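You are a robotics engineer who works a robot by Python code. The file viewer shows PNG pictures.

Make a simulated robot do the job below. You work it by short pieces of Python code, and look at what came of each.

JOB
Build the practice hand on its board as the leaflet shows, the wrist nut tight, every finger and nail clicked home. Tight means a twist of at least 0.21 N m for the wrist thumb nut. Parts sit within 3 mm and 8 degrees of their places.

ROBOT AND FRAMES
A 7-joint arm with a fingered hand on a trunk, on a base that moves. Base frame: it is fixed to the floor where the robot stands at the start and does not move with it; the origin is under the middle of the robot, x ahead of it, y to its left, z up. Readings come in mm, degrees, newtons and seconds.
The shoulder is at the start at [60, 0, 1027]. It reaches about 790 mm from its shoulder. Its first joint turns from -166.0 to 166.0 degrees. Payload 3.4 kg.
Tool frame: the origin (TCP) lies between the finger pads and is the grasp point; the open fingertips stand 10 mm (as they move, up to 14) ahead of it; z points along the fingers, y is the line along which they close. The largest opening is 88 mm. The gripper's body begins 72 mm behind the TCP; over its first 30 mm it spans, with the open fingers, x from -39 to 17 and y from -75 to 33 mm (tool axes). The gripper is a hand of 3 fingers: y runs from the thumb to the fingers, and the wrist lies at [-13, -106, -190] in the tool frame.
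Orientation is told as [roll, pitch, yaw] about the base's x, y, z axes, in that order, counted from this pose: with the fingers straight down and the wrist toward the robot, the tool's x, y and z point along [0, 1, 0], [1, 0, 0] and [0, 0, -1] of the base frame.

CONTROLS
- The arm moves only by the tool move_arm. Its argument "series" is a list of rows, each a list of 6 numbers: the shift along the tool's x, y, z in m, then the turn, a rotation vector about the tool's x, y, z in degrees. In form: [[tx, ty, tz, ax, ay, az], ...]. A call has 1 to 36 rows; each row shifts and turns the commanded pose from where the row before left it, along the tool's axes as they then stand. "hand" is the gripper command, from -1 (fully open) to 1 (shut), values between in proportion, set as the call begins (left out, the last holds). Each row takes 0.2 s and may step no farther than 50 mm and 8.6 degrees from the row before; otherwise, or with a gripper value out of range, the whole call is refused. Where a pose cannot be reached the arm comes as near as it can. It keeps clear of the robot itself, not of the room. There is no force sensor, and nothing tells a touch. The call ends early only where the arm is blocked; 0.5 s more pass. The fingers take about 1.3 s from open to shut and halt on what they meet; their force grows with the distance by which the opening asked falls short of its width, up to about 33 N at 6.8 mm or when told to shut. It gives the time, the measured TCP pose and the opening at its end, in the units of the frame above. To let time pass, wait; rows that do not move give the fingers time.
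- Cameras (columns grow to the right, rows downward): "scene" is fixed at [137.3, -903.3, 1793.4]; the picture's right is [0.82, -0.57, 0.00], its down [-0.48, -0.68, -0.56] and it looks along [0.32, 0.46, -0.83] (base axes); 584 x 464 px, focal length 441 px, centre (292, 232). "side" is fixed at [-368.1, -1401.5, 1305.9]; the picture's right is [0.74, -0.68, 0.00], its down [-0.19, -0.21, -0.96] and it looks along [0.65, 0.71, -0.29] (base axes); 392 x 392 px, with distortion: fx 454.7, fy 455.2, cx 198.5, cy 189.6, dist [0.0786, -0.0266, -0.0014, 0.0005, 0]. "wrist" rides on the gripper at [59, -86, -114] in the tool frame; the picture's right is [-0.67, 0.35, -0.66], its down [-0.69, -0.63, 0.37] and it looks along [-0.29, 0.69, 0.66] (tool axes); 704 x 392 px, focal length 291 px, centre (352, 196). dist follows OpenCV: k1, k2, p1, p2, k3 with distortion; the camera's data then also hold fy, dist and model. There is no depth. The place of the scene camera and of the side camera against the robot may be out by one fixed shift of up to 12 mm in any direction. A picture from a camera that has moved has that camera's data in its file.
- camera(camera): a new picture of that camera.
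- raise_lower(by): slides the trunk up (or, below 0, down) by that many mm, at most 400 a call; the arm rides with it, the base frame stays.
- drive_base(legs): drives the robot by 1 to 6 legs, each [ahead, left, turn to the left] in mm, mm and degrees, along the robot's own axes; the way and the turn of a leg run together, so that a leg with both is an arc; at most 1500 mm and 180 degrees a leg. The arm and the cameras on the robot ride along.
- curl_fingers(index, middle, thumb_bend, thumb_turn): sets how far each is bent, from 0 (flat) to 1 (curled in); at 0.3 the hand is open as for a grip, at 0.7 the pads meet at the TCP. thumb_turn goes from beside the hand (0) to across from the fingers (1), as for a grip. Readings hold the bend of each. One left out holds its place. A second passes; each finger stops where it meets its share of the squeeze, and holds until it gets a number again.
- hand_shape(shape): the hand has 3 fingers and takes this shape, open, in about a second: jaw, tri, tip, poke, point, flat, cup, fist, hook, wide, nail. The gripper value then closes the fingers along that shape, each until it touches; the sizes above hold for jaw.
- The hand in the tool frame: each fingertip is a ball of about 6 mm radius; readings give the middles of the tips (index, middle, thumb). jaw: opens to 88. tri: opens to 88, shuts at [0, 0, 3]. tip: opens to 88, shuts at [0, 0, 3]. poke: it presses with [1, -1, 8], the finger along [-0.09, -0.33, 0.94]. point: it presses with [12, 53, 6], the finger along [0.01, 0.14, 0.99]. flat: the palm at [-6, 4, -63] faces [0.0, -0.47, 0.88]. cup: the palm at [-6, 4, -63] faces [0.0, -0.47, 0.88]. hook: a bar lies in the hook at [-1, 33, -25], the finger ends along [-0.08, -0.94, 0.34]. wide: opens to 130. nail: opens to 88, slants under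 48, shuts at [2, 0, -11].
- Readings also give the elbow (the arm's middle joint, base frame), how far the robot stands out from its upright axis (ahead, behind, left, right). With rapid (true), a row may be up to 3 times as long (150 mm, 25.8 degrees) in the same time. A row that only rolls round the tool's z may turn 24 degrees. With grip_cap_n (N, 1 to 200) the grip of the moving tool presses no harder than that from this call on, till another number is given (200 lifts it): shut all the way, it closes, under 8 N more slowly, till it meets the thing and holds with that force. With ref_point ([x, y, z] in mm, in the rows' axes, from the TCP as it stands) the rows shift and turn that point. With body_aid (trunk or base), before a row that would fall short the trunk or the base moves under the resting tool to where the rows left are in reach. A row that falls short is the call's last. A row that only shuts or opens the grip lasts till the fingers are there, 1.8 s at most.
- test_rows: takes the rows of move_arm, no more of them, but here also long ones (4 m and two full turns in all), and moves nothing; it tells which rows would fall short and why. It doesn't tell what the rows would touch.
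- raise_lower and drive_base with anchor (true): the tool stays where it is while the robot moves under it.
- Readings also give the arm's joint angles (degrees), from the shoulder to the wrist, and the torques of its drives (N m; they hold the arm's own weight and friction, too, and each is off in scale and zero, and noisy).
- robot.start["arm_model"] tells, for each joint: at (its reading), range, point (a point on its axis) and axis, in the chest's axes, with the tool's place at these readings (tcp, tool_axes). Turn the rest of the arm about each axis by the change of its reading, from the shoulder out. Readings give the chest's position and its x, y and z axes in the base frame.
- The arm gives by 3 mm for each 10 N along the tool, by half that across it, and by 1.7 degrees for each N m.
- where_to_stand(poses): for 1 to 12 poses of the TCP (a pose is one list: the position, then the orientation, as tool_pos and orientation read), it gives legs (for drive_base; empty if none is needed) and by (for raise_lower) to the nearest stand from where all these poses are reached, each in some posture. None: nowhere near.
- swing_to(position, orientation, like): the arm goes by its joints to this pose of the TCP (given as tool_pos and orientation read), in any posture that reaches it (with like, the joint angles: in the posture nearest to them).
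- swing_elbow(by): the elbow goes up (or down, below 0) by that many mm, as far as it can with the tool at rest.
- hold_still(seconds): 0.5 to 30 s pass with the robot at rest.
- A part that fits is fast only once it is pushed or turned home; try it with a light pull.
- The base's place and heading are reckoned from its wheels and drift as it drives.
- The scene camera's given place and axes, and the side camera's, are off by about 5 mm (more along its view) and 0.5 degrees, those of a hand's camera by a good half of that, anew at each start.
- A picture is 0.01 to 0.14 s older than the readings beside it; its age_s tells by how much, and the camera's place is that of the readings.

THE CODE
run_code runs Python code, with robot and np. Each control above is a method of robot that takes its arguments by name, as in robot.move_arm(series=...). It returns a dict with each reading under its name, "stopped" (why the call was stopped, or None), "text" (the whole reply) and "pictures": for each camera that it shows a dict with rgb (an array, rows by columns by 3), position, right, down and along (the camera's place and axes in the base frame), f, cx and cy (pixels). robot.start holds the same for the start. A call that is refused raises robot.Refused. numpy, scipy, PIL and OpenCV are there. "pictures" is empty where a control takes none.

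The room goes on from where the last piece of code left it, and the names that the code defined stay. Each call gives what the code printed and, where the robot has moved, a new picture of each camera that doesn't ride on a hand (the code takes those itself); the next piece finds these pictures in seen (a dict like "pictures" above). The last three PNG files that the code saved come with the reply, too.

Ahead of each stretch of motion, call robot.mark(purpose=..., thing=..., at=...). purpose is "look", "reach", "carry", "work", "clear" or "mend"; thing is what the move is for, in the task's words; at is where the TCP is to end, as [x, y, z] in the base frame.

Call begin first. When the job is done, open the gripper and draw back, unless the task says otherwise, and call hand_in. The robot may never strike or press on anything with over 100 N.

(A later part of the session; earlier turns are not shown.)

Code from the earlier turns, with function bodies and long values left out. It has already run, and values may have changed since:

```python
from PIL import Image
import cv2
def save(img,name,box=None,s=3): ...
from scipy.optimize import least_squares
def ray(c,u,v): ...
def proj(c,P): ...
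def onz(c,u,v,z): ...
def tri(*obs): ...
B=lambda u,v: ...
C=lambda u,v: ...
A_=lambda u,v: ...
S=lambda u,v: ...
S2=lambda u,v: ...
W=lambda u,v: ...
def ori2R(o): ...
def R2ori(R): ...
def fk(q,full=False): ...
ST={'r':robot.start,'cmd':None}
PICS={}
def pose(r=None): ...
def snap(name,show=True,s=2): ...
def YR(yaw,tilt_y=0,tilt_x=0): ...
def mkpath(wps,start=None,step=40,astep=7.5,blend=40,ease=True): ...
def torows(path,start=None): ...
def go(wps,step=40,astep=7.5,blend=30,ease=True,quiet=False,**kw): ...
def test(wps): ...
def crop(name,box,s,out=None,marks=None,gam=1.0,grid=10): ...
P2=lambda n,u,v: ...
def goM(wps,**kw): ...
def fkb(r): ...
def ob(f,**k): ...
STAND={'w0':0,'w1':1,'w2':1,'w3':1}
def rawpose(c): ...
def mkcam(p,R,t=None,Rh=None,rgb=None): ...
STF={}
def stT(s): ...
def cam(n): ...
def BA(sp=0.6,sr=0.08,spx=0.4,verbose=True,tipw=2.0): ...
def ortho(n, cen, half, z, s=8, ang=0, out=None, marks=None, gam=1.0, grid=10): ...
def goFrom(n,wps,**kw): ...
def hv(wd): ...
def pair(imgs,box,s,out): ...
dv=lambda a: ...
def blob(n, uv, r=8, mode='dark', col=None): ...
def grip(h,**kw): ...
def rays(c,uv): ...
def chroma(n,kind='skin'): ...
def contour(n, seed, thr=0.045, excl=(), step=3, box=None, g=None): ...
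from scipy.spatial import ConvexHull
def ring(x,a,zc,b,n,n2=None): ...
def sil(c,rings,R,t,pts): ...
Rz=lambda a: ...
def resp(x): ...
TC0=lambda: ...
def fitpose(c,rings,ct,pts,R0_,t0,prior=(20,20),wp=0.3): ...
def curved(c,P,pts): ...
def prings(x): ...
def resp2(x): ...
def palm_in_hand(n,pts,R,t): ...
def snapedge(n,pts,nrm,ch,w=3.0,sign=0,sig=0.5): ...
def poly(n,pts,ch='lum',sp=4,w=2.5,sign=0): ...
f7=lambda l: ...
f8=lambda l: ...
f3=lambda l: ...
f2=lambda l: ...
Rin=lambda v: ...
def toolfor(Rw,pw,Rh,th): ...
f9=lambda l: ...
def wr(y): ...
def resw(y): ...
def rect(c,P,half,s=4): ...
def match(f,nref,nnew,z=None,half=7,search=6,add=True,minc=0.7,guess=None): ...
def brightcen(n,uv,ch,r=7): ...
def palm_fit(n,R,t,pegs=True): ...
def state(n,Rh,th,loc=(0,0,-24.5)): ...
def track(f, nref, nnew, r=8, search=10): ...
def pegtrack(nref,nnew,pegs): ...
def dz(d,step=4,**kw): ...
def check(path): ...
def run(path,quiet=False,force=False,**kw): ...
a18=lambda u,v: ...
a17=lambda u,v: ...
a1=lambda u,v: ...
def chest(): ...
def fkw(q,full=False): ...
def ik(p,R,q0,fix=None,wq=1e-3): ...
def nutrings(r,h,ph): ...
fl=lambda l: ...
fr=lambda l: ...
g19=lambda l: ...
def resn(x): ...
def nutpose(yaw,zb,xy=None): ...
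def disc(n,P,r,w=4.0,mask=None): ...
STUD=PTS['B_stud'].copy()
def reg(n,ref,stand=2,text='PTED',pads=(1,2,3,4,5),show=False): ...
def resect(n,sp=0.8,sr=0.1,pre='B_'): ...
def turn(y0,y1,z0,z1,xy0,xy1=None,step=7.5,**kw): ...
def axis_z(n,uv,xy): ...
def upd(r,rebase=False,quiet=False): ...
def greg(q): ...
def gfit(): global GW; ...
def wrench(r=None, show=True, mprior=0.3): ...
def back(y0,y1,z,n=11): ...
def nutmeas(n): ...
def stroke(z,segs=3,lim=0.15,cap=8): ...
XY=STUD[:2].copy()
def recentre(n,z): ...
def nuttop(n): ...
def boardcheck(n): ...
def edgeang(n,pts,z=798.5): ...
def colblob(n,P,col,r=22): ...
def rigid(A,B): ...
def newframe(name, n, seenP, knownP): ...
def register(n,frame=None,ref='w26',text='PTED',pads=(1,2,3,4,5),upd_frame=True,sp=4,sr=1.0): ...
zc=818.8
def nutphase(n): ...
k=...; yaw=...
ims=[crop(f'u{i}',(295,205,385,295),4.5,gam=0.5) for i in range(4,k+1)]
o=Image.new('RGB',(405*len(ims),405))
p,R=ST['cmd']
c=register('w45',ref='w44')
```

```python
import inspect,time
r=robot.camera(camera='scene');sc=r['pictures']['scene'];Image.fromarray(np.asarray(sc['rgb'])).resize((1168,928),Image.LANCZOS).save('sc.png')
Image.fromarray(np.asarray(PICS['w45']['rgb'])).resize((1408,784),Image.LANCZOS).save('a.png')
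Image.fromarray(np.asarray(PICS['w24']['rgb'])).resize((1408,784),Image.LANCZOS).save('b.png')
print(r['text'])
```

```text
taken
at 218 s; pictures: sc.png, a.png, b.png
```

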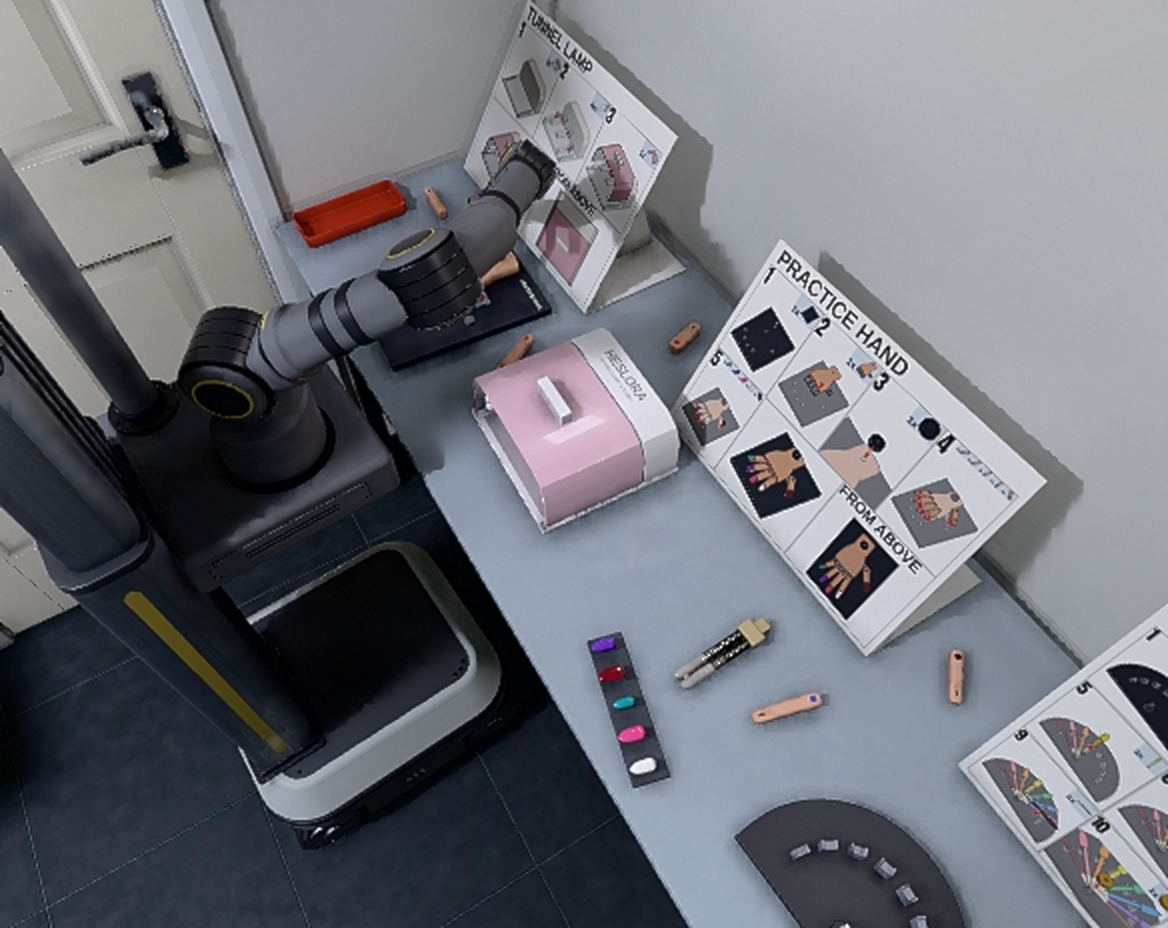

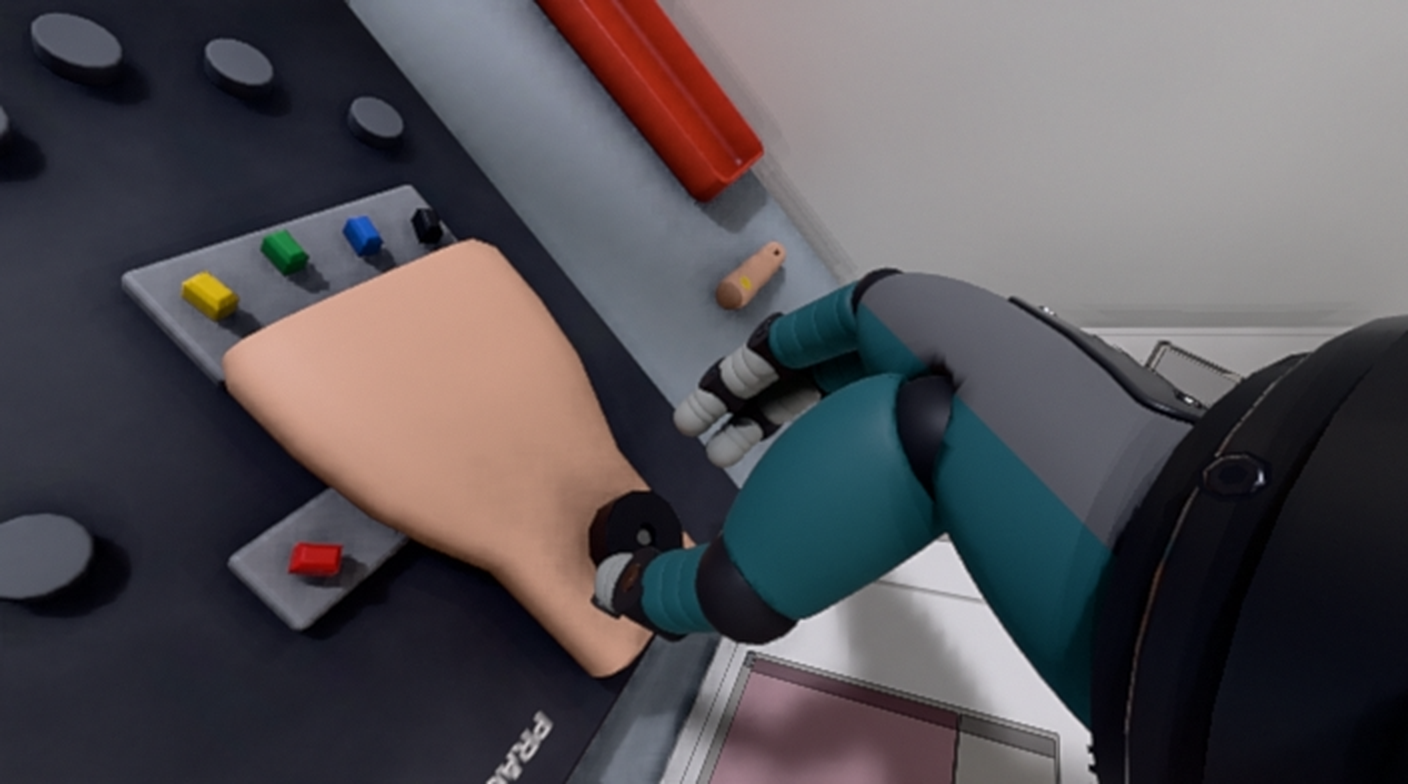

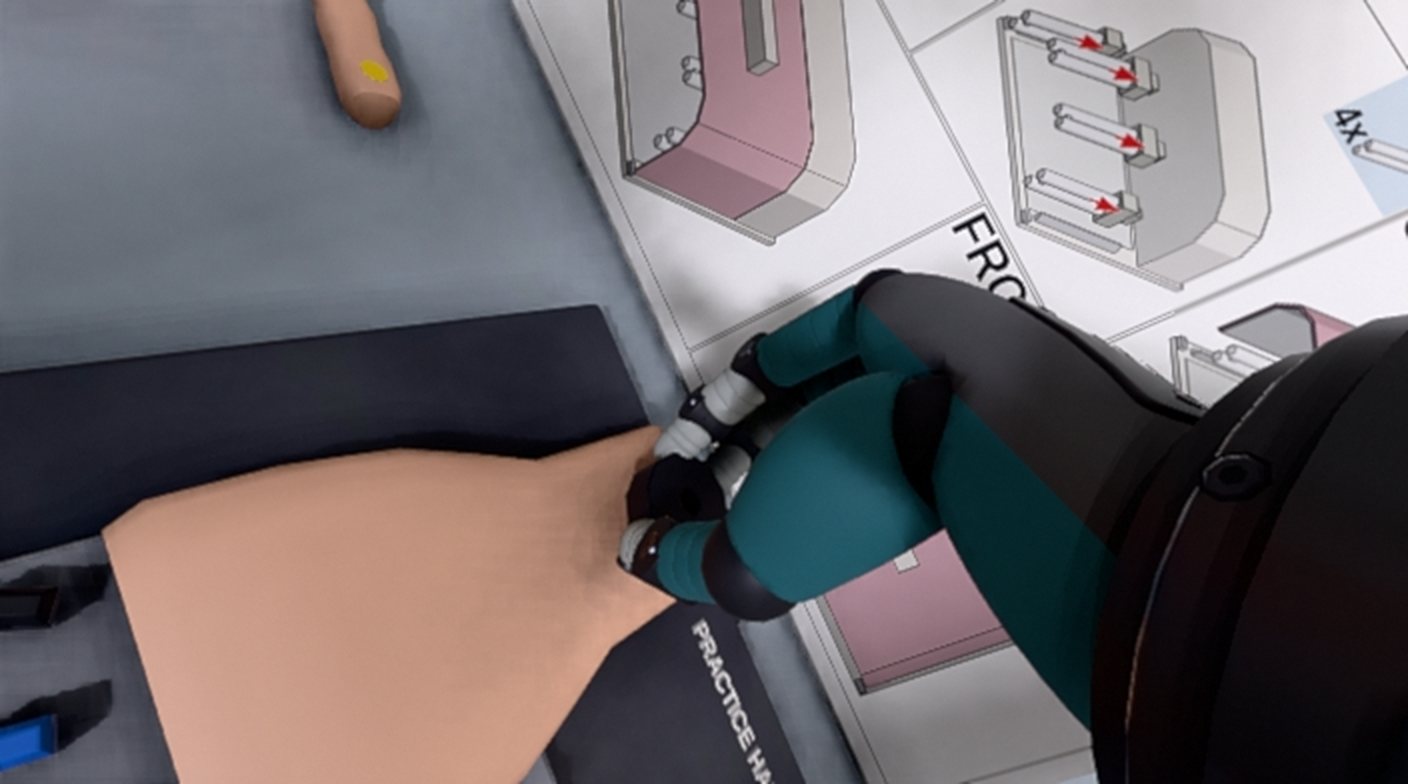

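```python
def vis(P,frame=None):
    out=[]
    for n in PICS:
        if n not in STAND: continue
        try: c=cam(n)
        except Exception as e: continue
        q=np.array(P,float)-c['position']
        if q@c['along']<10: continue
        u=proj(c,P)
        if 0<u[0]<704 and 0<u[1]<392: out.append((n,STAND[n],u.round(0).tolist(),int(np.linalg.norm(q))))
    return out
for k,P in dict(green=(545,-119,790),yellow=(615,230,790),red=(770,-237,790),blue=(513,-751,790),black=(703,-836,790),nails=(365,-640,795)).items():
    print(k,vis(P))
```

```text
green [('w0', 0, [263.0, 34.0], 664), ('w9', 2, [241.0, 151.0], 342), ('w9b', 2, [241.0, 152.0], 341), ('w9c', 2, [241.0, 152.0], 341), ('w10', 2, [336.0, 127.0], 335), ('w11', 2, [376.0, 162.0], 339), ('w12', 2, [379.0, 159.0], 335), ('w13', 2, [385.0, 155.0], 331), ('w14', 2, [404.0, 153.0], 322), ('w15', 2, [409.0, 151.0], 319), ('w16', 2, [352.0, 221.0], 335), ('w17', 2, [242.0, 203.0], 314), ('w25', 2, [465.0, 355.0], 321), ('w28', 2, [461.0, 353.0], 319), ('w35', 2, [460.0, 341.0], 322), ('w37', 2, [462.0, 341.0], 323), ('w39', 2, [463.0, 339.0], 320)]
yellow [('w21', 2, [329.0, 98.0], 367), ('w22', 2, [405.0, 200.0], 330), ('w23', 2, [411.0, 196.0], 325), ('w24', 2, [180.0, 42.0], 252), ('w26', 2, [425.0, 219.0], 321), ('w27', 2, [256.0, 56.0], 273), ('w29', 2, [426.0, 220.0], 322), ('w30', 2, [426.0, 220.0], 322), ('w31', 2, [427.0, 218.0], 322), ('w32', 2, [426.0, 218.0], 324), ('w33', 2, [426.0, 220.0], 323), ('w34', 2, [427.0, 219.0], 325), ('wx', 2, [256.0, 52.0], 270), ('w36', 2, [426.0, 218.0], 322), ('w38', 2, [426.0, 216.0], 322), ('w40', 2, [426.0, 216.0], 322), ('n0', 2, [200.0, 35.0], 253), ('n1', 2, [130.0, 29.0], 235), ('n2', 2, [58.0, 37.0], 219), ('w43', 2, [427.0, 216.0], 323), ('t0', 2, [430.0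, 221.0], 322), ('t1', 2, [422.0, 203.0], 321), ('t2', 2, [411.0, 183.0], 320), ('t3', 2, [400.0, 165.0], 318), ('t4', 2, [387.0, 152.0], 309), ('t5', 2, [369.0, 131.0], 306), ('w44', 'B3', [388.0, 171.0], 327), ('u0', 'B3', [415.0, 185.0], 319), ('u1', 'B3', [406.0, 171.0], 318), ('u2', 'B3', [394.0, 153.0], 315), ('u3', 'B3', [383.0, 140.0], 312), ('u4', 'B3', [373.0, 133.0], 305), ('w45', 'B3', [372.0, 158.0], 323)]
red [('w0', 0, [346.0, 52.0], 838), ('w16', 2, [329.0, 58.0], 476), ('w17', 2, [311.0, 74.0], 490), ('w18', 2, [380.0, 11.0], 552), ('w25', 2, [468.0, 173.0], 466), ('w28', 2, [463.0, 172.0], 466), ('w35', 2, [456.0, 162.0], 466), ('w37', 2, [457.0, 162.0], 466), ('w39', 2, [458.0, 159.0], 464), ('n2', 2, [525.0, 330.0], 457), ('n3', 2, [509.0, 276.0], 466), ('n4', 2, [492.0, 227.0], 468)]
blue [('w1', 1, [376.0, 225.0], 576), ('w2', 1, [366.0, 212.0], 426), ('w3', 1, [328.0, 81.0], 376), ('w0', 0, [450.0, 253.0], 769), ('w4', 1, [378.0, 79.0], 345), ('w5', 1, [354.0, 84.0], 319), ('w6', 1, [374.0, 59.0], 306), ('w7', 1, [374.0, 59.0], 306), ('w8', 1, [308.0, 102.0], 385), ('w9', 2, [395.0, 26.0], 881), ('w9b', 2, [395.0, 27.0], 881), ('w9c', 2, [395.0, 27.0], 881), ('w10', 2, [438.0, 20.0], 921), ('w11', 2, [450.0, 29.0], 921), ('w12', 2, [452.0, 26.0], 919), ('w13', 2, [456.0, 20.0], 917), ('w14', 2, [466.0, 18.0], 913), ('w15', 2, [468.0, 16.0], 912), ('w16', 2, [493.0, 151.0], 906), ('w17', 2, [501.0, 239.0], 797), ('w25', 2, [616.0, 332.0], 922), ('w28', 2, [609.0, 330.0], 921), ('w35', 2, [598.0, 309.0], 924), ('w37', 2, [599.0, 307.0], 925), ('w39', 2, [601.0, 307.0], 923)]
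black [('w1', 1, [420.0, 195.0], 748), ('w2', 1, [387.0, 127.0], 575), ('w0', 0, [473.0, 222.0], 949), ('w16', 2, [469.0, 91.0], 997), ('w17', 2, [490.0, 174.0], 915), ('w18', 2, [567.0, 358.0], 586), ('w19', 2, [604.0, 358.0], 572), ('w20', 2, [603.0, 358.0], 573), ('w25', 2, [589.0, 251.0], 1012), ('w28', 2, [582.0, 250.0], 1011), ('w35', 2, [572.0, 233.0], 1013), ('w37', 2, [572.0, 232.0], 1014), ('w39', 2, [574.0, 230.0], 1012), ('n4', 2, [626.0, 347.0], 1005)]
nails [('w1', 1, [302.0, 244.0], 446), ('w2', 1, [308.0, 329.0], 323), ('w3', 1, [415.0, 205.0], 373), ('w0', 0, [412.0, 274.0], 611), ('w4', 1, [474.0, 213.0], 362), ('w5', 1, [456.0, 224.0], 340), ('w6', 1, [482.0, 209.0], 329), ('w7', 1, [482.0, 209.0], 328), ('w8', 1, [393.0, 220.0], 383), ('w9', 2, [417.0, 92.0], 799), ('w9b', 2, [417.0, 92.0], 798), ('w9c', 2, [417.0, 92.0], 798), ('w10', 2, [451.0, 88.0], 848), ('w11', 2, [463.0, 97.0], 860), ('w12', 2, [465.0, 95.0], 858), ('w13', 2, [469.0, 91.0], 856), ('w14', 2, [478.0, 90.0], 852), ('w15', 2, [481.0, 88.0], 851), ('w16', 2, [513.0, 211.0], 820), ('w17', 2, [507.0, 311.0], 691)]
at 218 s; pictures: none, as the robot has not moved
```

```python
def tile(ims,cols,out):
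    w=max(i.width for i in ims);h=max(i.height for i in ims);rows=-(-len(ims)//cols)
    T=Image.new('RGB',(w*cols,h*rows))
    for k,i in enumerate(ims): T.paste(i,((k%cols)*w,(k//cols)*h))
    T.save(out)
def around(n,P,hw=45,hh=35,s=6,**kw):
    from PIL import ImageDraw
    u=proj(cam(n),P).round().astype(int);im=crop(n,(u[0]-hw,u[1]-hh,u[0]+hw,u[1]+hh),s,**kw);ImageDraw.Draw(im).text((im.width-40,im.height-14),n,fill=(255,255,255));return im
tile([around(n,(545,-119,790),gam=0.8) for n in ['w9','w10','w15','w16','w17','w25']],3,'a.png')
tile([around(n,(615,230,790),gam=0.8) for n in ['w21','w24','w27','n1','n2','w45']],3,'b.png')
tile([around(n,(513,-751,790),gam=0.8) for n in ['w2','w3','w4','w5','w6','w8']],3,'c.png')
```

```text
at 218 s; pictures: a.png, b.png, c.png
```

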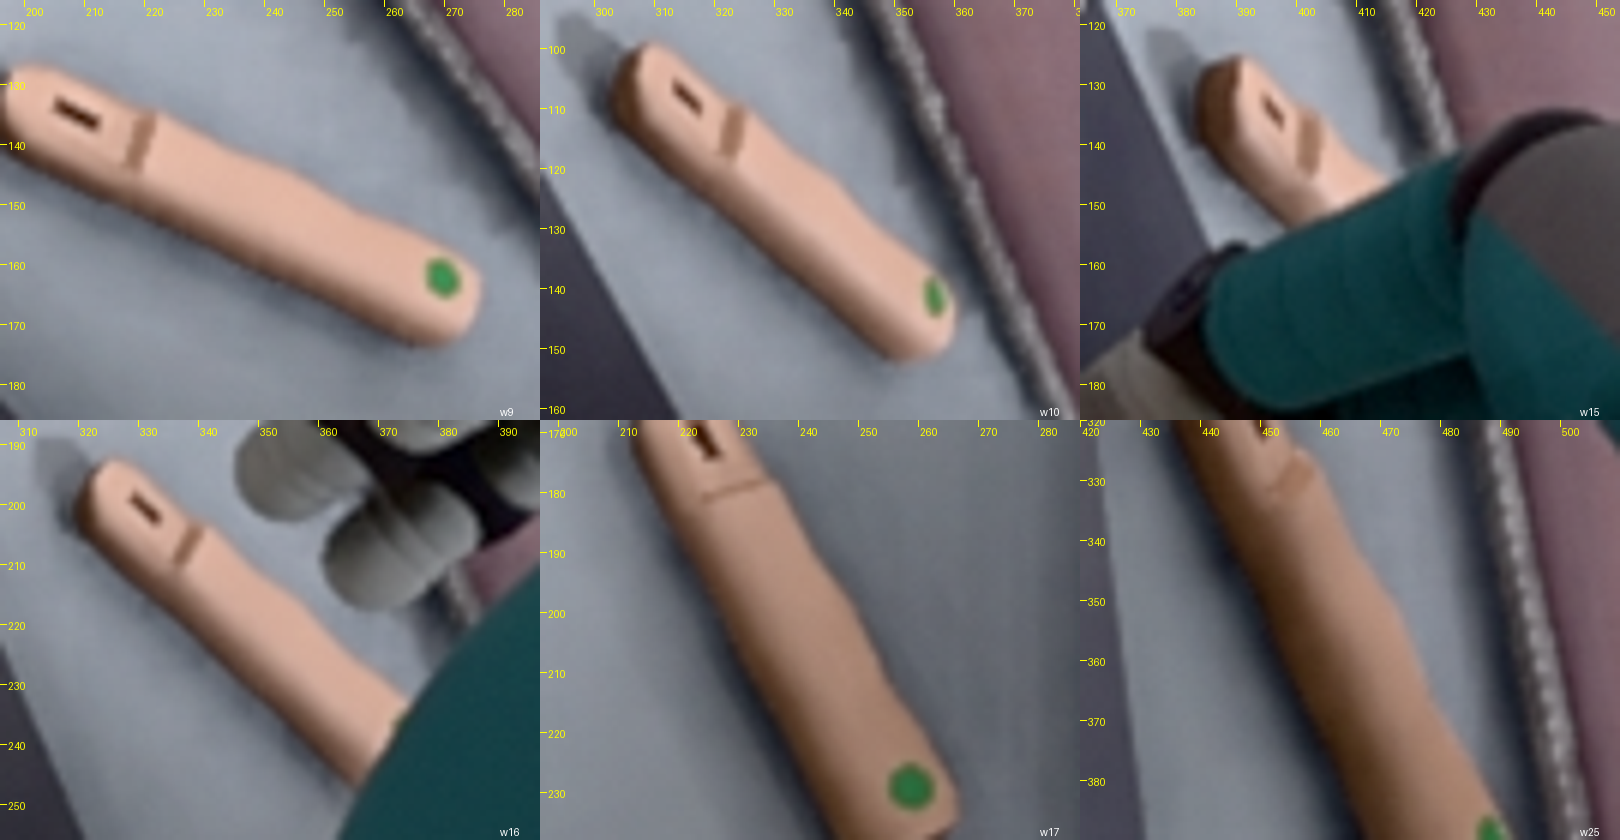

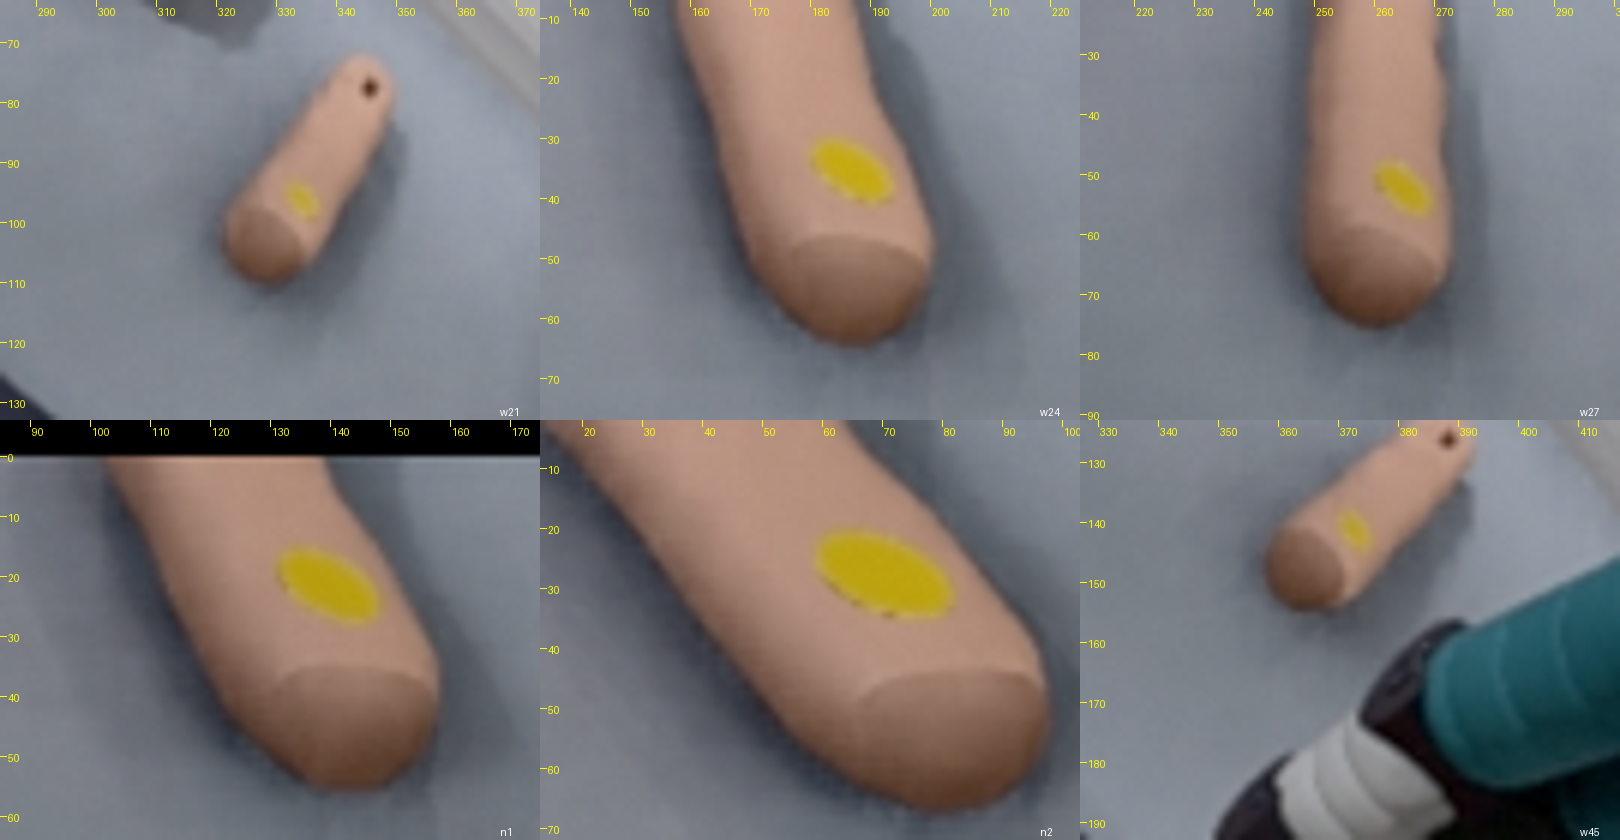

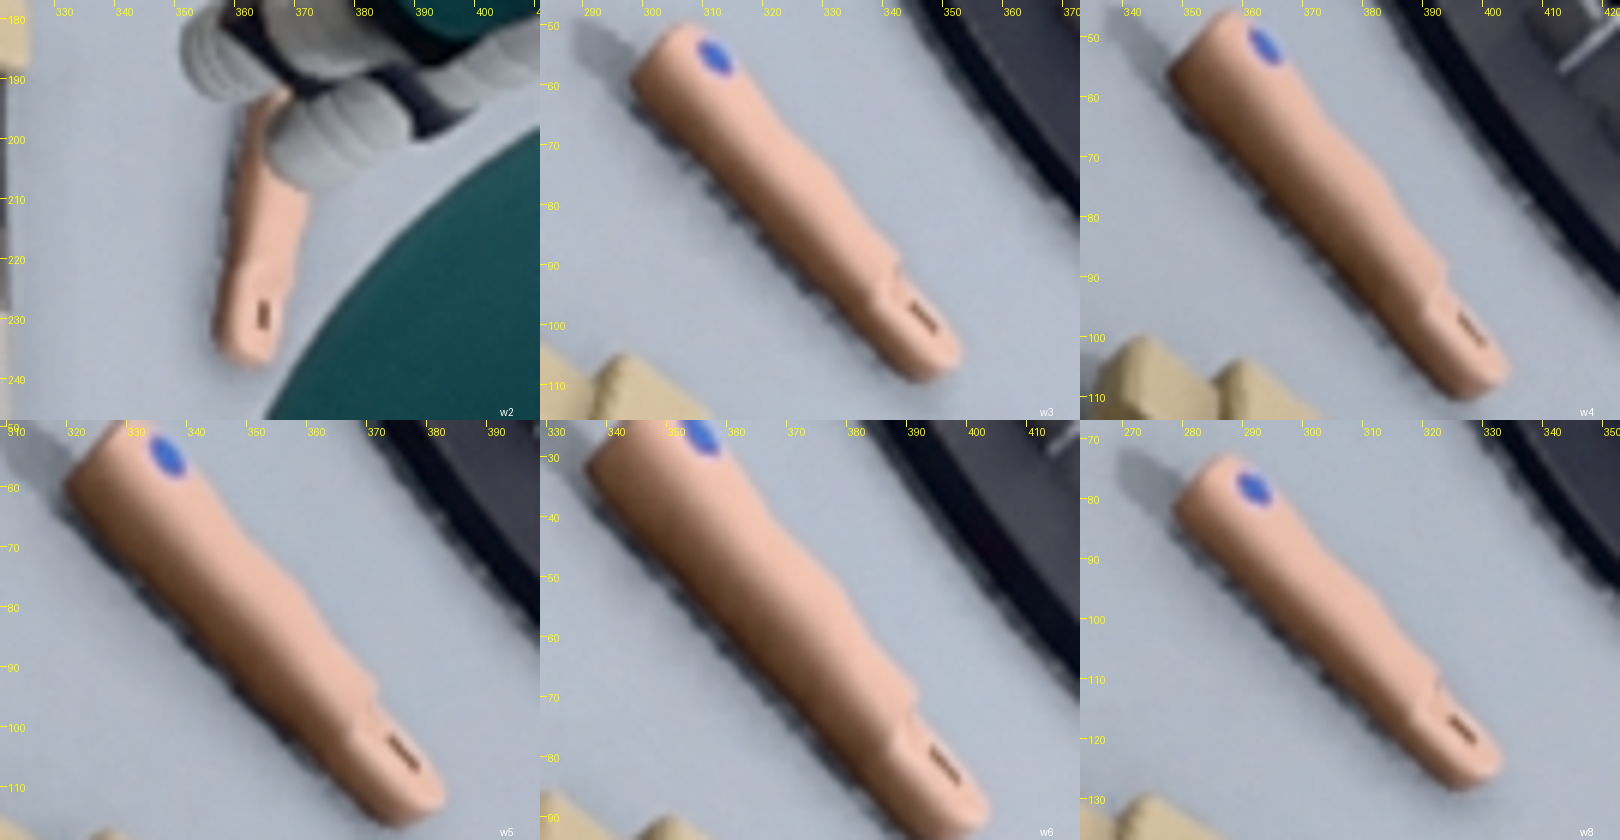

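```python
import os
print([f for f in os.listdir('.') if f.endswith('.png')])
print(vis((700,-560,900)))
save(PICS['w2']['rgb'],'a.png',None,2);save(PICS['w17']['rgb'],'b.png',None,2);save(PICS['w1']['rgb'],'c.png',None,2)
```

```text
['w15.png', 'w11.png', 'w2.png', 'w17.png', 'w8.png', 'w44.png', 'w25.png', 'a.png', 'w21.png', 'w9.png', 'wx.png', 'w6.png', 'w14.png', 'c.png', 'w10.png', 'sc.png', 'w4.png', 'w45.png', 'w16.png', 'w7.png', 'w27.png', 'w26.png', 'w5.png', 'w24.png', 'w18.png', 'w3.png', 'w22.png', 'w1.png', 'b.png']
[('w1', 1, [381.0, 79.0], 624), ('w0', 0, [453.0, 136.0], 777), ('w16', 2, [480.0, 62.0], 708), ('w17', 2, [485.0, 130.0], 636), ('w18', 2, [556.0, 166.0], 427), ('w19', 2, [604.0, 147.0], 421), ('w20', 2, [604.0, 146.0], 421), ('w25', 2, [624.0, 225.0], 726), ('w28', 2, [616.0, 224.0], 726), ('w35', 2, [604.0, 208.0], 728), ('w37', 2, [605.0, 206.0], 729), ('w39', 2, [607.0, 204.0], 727), ('n4', 2, [666.0, 319.0], 722)]
at 218 s; pictures: a.png, b.png, c.png
```

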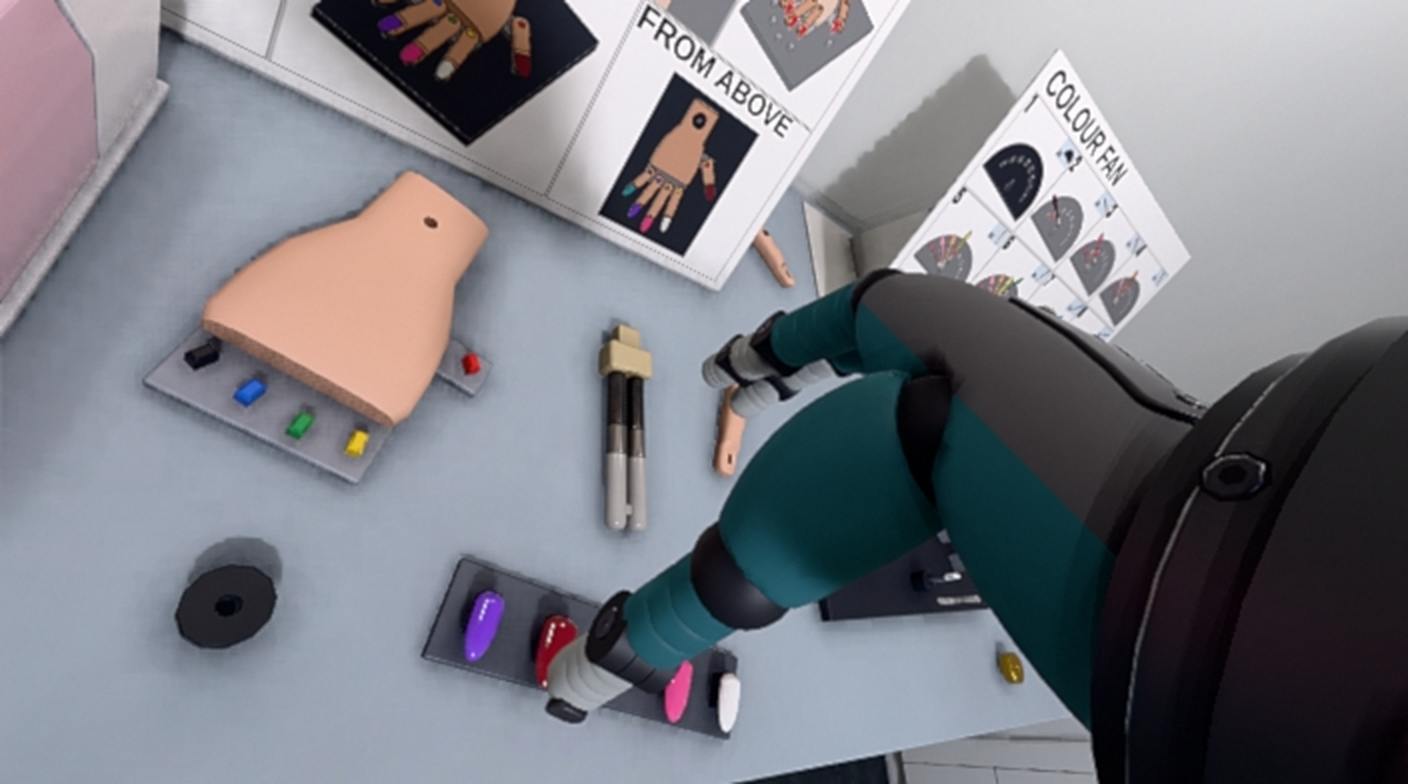

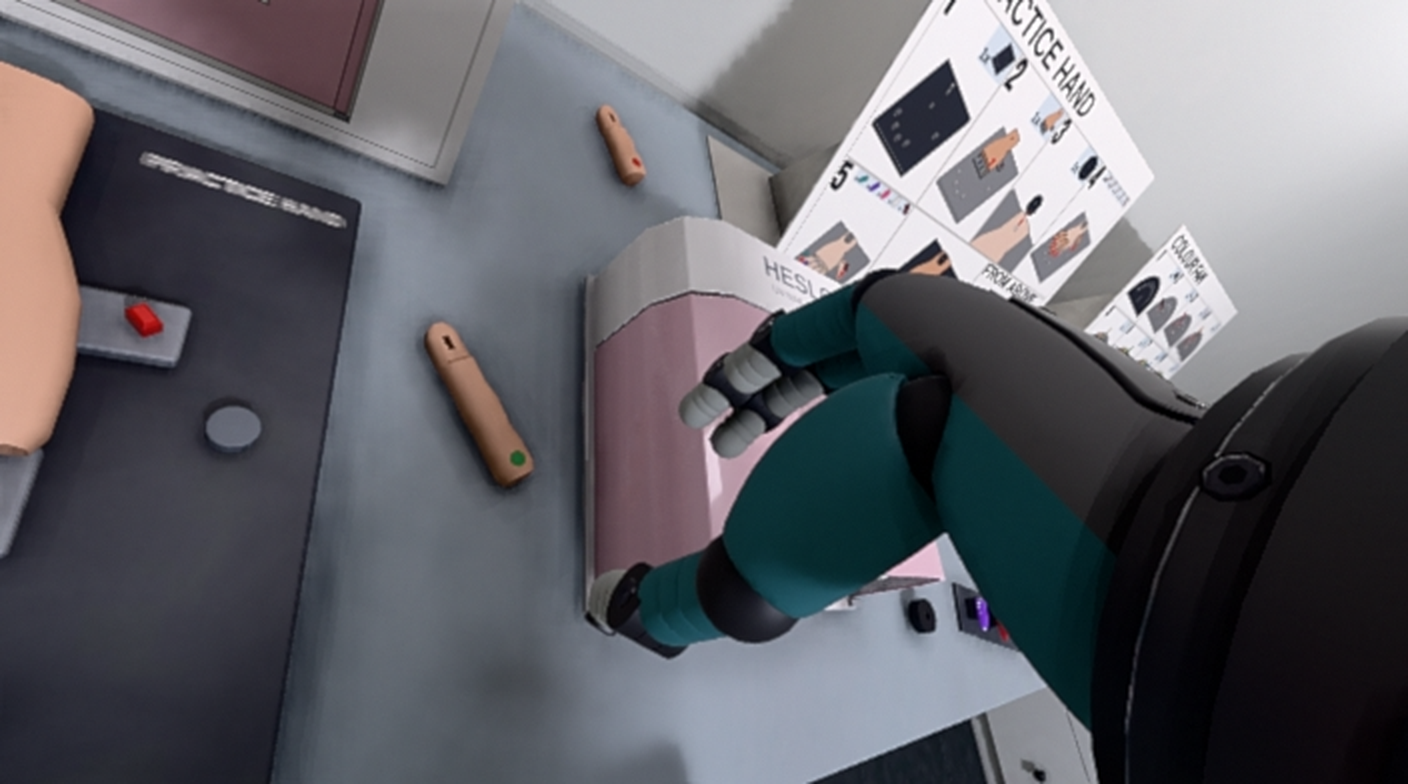

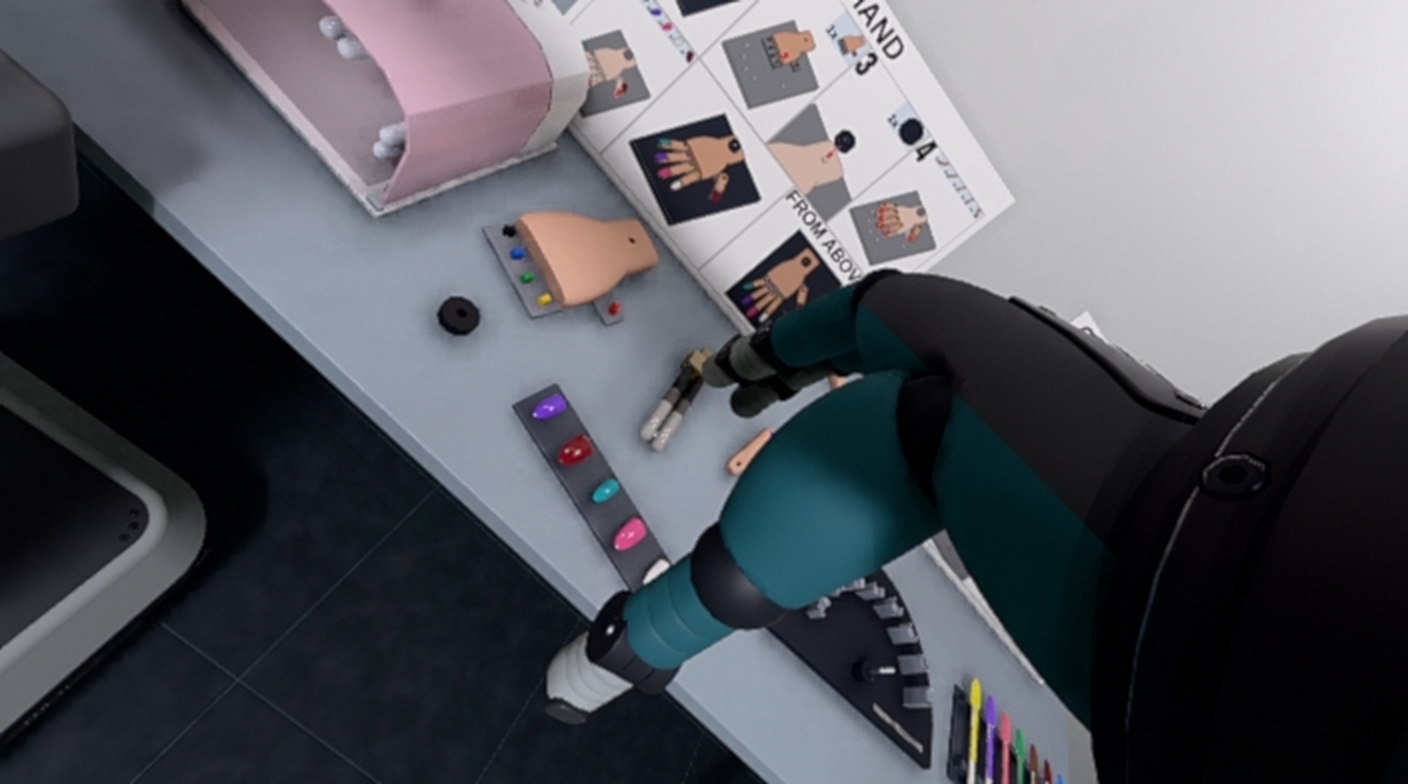

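```python
def camT(n,st=2):
    p,R=rawpose(PICS[n]); Rz_,t=stT(st); return mkcam(Rz_@p+t,Rz_@R,rgb=PICS[n]['rgb'])
def cblob(n,uv,col,r=14):
    a=np.asarray(PICS[n]['rgb']).astype(float);R_,G_,B_=a[...,0],a[...,1],a[...,2];s=a.sum(-1)+20
    g={'y':(G_-B_)/s,'g':(G_-R_)/s,'b':(B_-R_)/s,'r':(R_-G_)/s,'k':-R_/255}[col]
    yy,xx=np.mgrid[:392,:704]+.5;u,v=uv
    for it in range(3):
        m=np.hypot(xx-u,yy-v)<r; pk=np.sort(g[m])[-3]; bg=np.median(g[m&(np.hypot(xx-u,yy-v)>r*0.7)])
        w=np.clip((g-bg)/(pk-bg)-0.3,0,0.4)*m;u,v=(w*xx).sum()/w.sum(),(w*yy).sum()/w.sum()
    return round(float(u),2),round(float(v),2)
yd={n:cblob(n,uv,'y',r) for n,uv,r in [('w21',(334,96),7),('w24',(187,35),12),('w27',(264,53),9),('n1',(140,21),14),('n2',(70,27),17),('w45',(372,141),6)]}
print(yd)
print(tri(*[(camT(n),*uv) for n,uv in yd.items()]))
ys={n:blob(n,uv,4) for n,uv in [('w21',(345.5,77.5)),('w45',(388,126))]}
print(ys,[onz(camT(n),*uv,791.5) for n,uv in ys.items()])
tile([around(n,(618,255,790),gam=0.8) for n in ['w27','wx','t4','t5','u4','u3']],3,'b.png')
```

```text
{'w21': (334.52, 96.34), 'w24': (187.15, 35.52), 'w27': (265.05, 52.5), 'n1': (139.9, 21.66), 'n2': (70.41, 27.84), 'w45': (372.99, 141.6)}
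(array([617.3, 227.2, 799.1]), [0.2, 0.9, 0.3, 0.2, 0.7, 0.2])
{'w21': (345.71, 77.7), 'w45': (388.38, 126.4)} [array([627.5, 288.2, 791.5]), array([626.7, 287.8, 791.5])]
at 218 s; pictures: b.png
```

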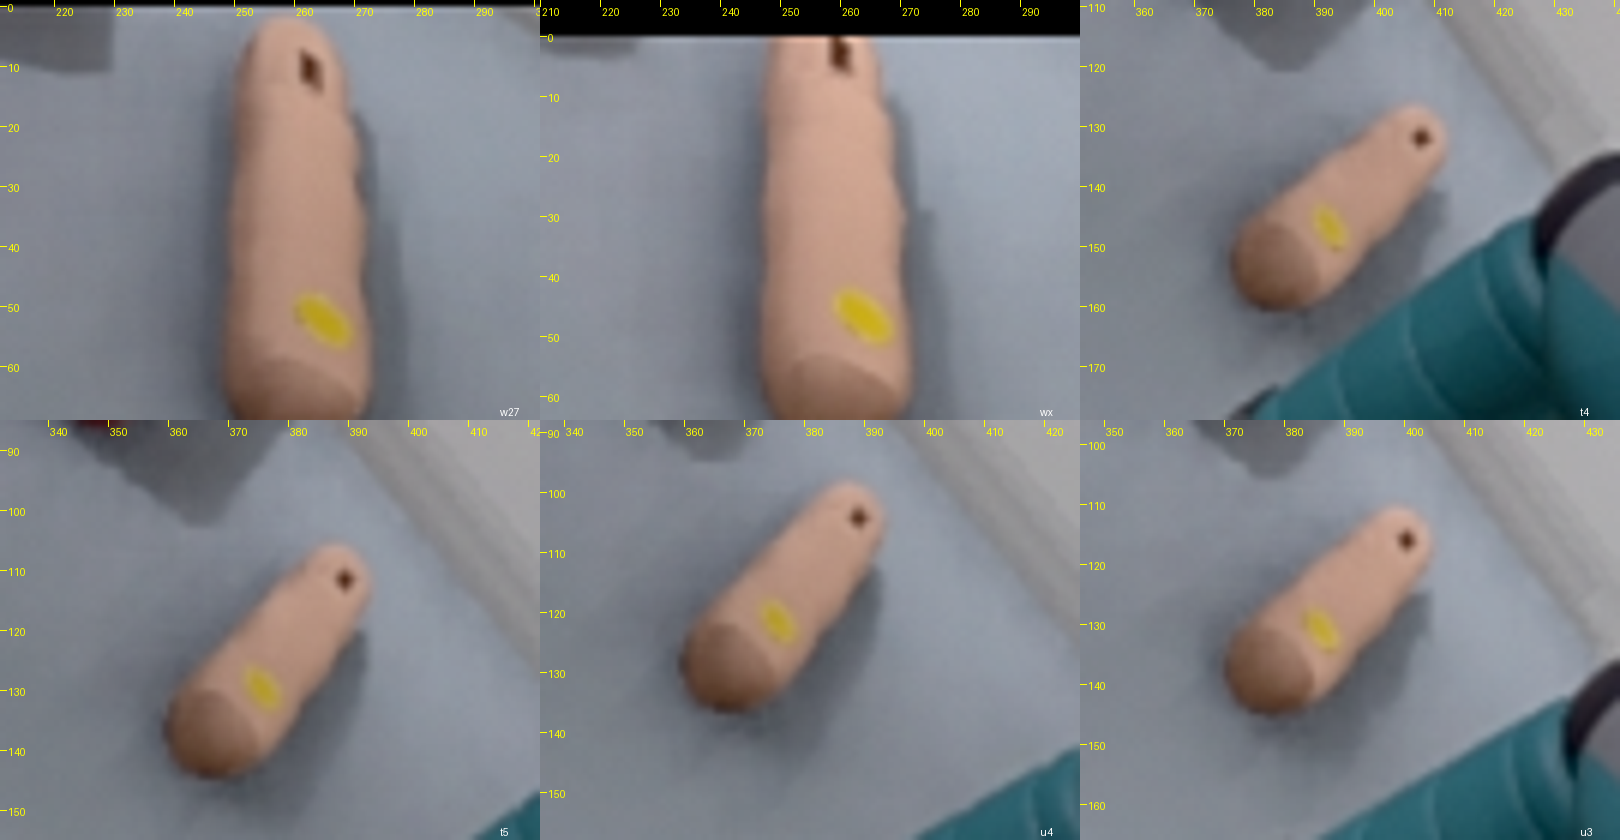

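```python
save(PICS['w21']['rgb'],'a.png',None,2)
crop('w45',(280,0,704,200),3.5,'b.png',gam=1.0,grid=20)
def vortho(c,O,ex,half,s=20,ez=np.array([0,0,1.])):
    hx,hy=half;a=(np.arange(int(2*hx*s))+.5)/s-hx;b=hy-(np.arange(int(2*hy*s))+.5)/s
    P=np.array(O,float)+a[None,:,None]*np.array(ex,float)+b[:,None,None]*ez
    uv=(proj(c,P)-0.5).astype(np.float32);im=Image.fromarray(cv2.remap(np.asarray(c['rgb']),uv[...,0],uv[...,1],cv2.INTER_CUBIC))
    from PIL import ImageDraw
    d=ImageDraw.Draw(im)
    for g in range(-int(hx//5)*5,int(hx)+1,5): d.line([((g+hx)*s,0),((g+hx)*s,6)],fill=(255,255,0));d.text(((g+hx)*s+2,6),str(g),fill=(255,255,0))
    for g in range(-int(hy//5)*5,int(hy)+1,5): d.line([(0,(hy-g)*s),(6,(hy-g)*s)],fill=(255,255,0));d.text((8,(hy-g)*s-4),str(g),fill=(255,255,0))
    return im
u=dv(80.7);O=np.array([617.3,227.2,789.5])-np.r_[u[:2],0]*9
tile([vortho(camT(n),O,[u[1],-u[0],0],(14,14),18) for n in ['n2','n1','w24','w27','w21','w45']],3,'c.png')
```

```text
at 218 s; pictures: a.png, b.png, c.png
```

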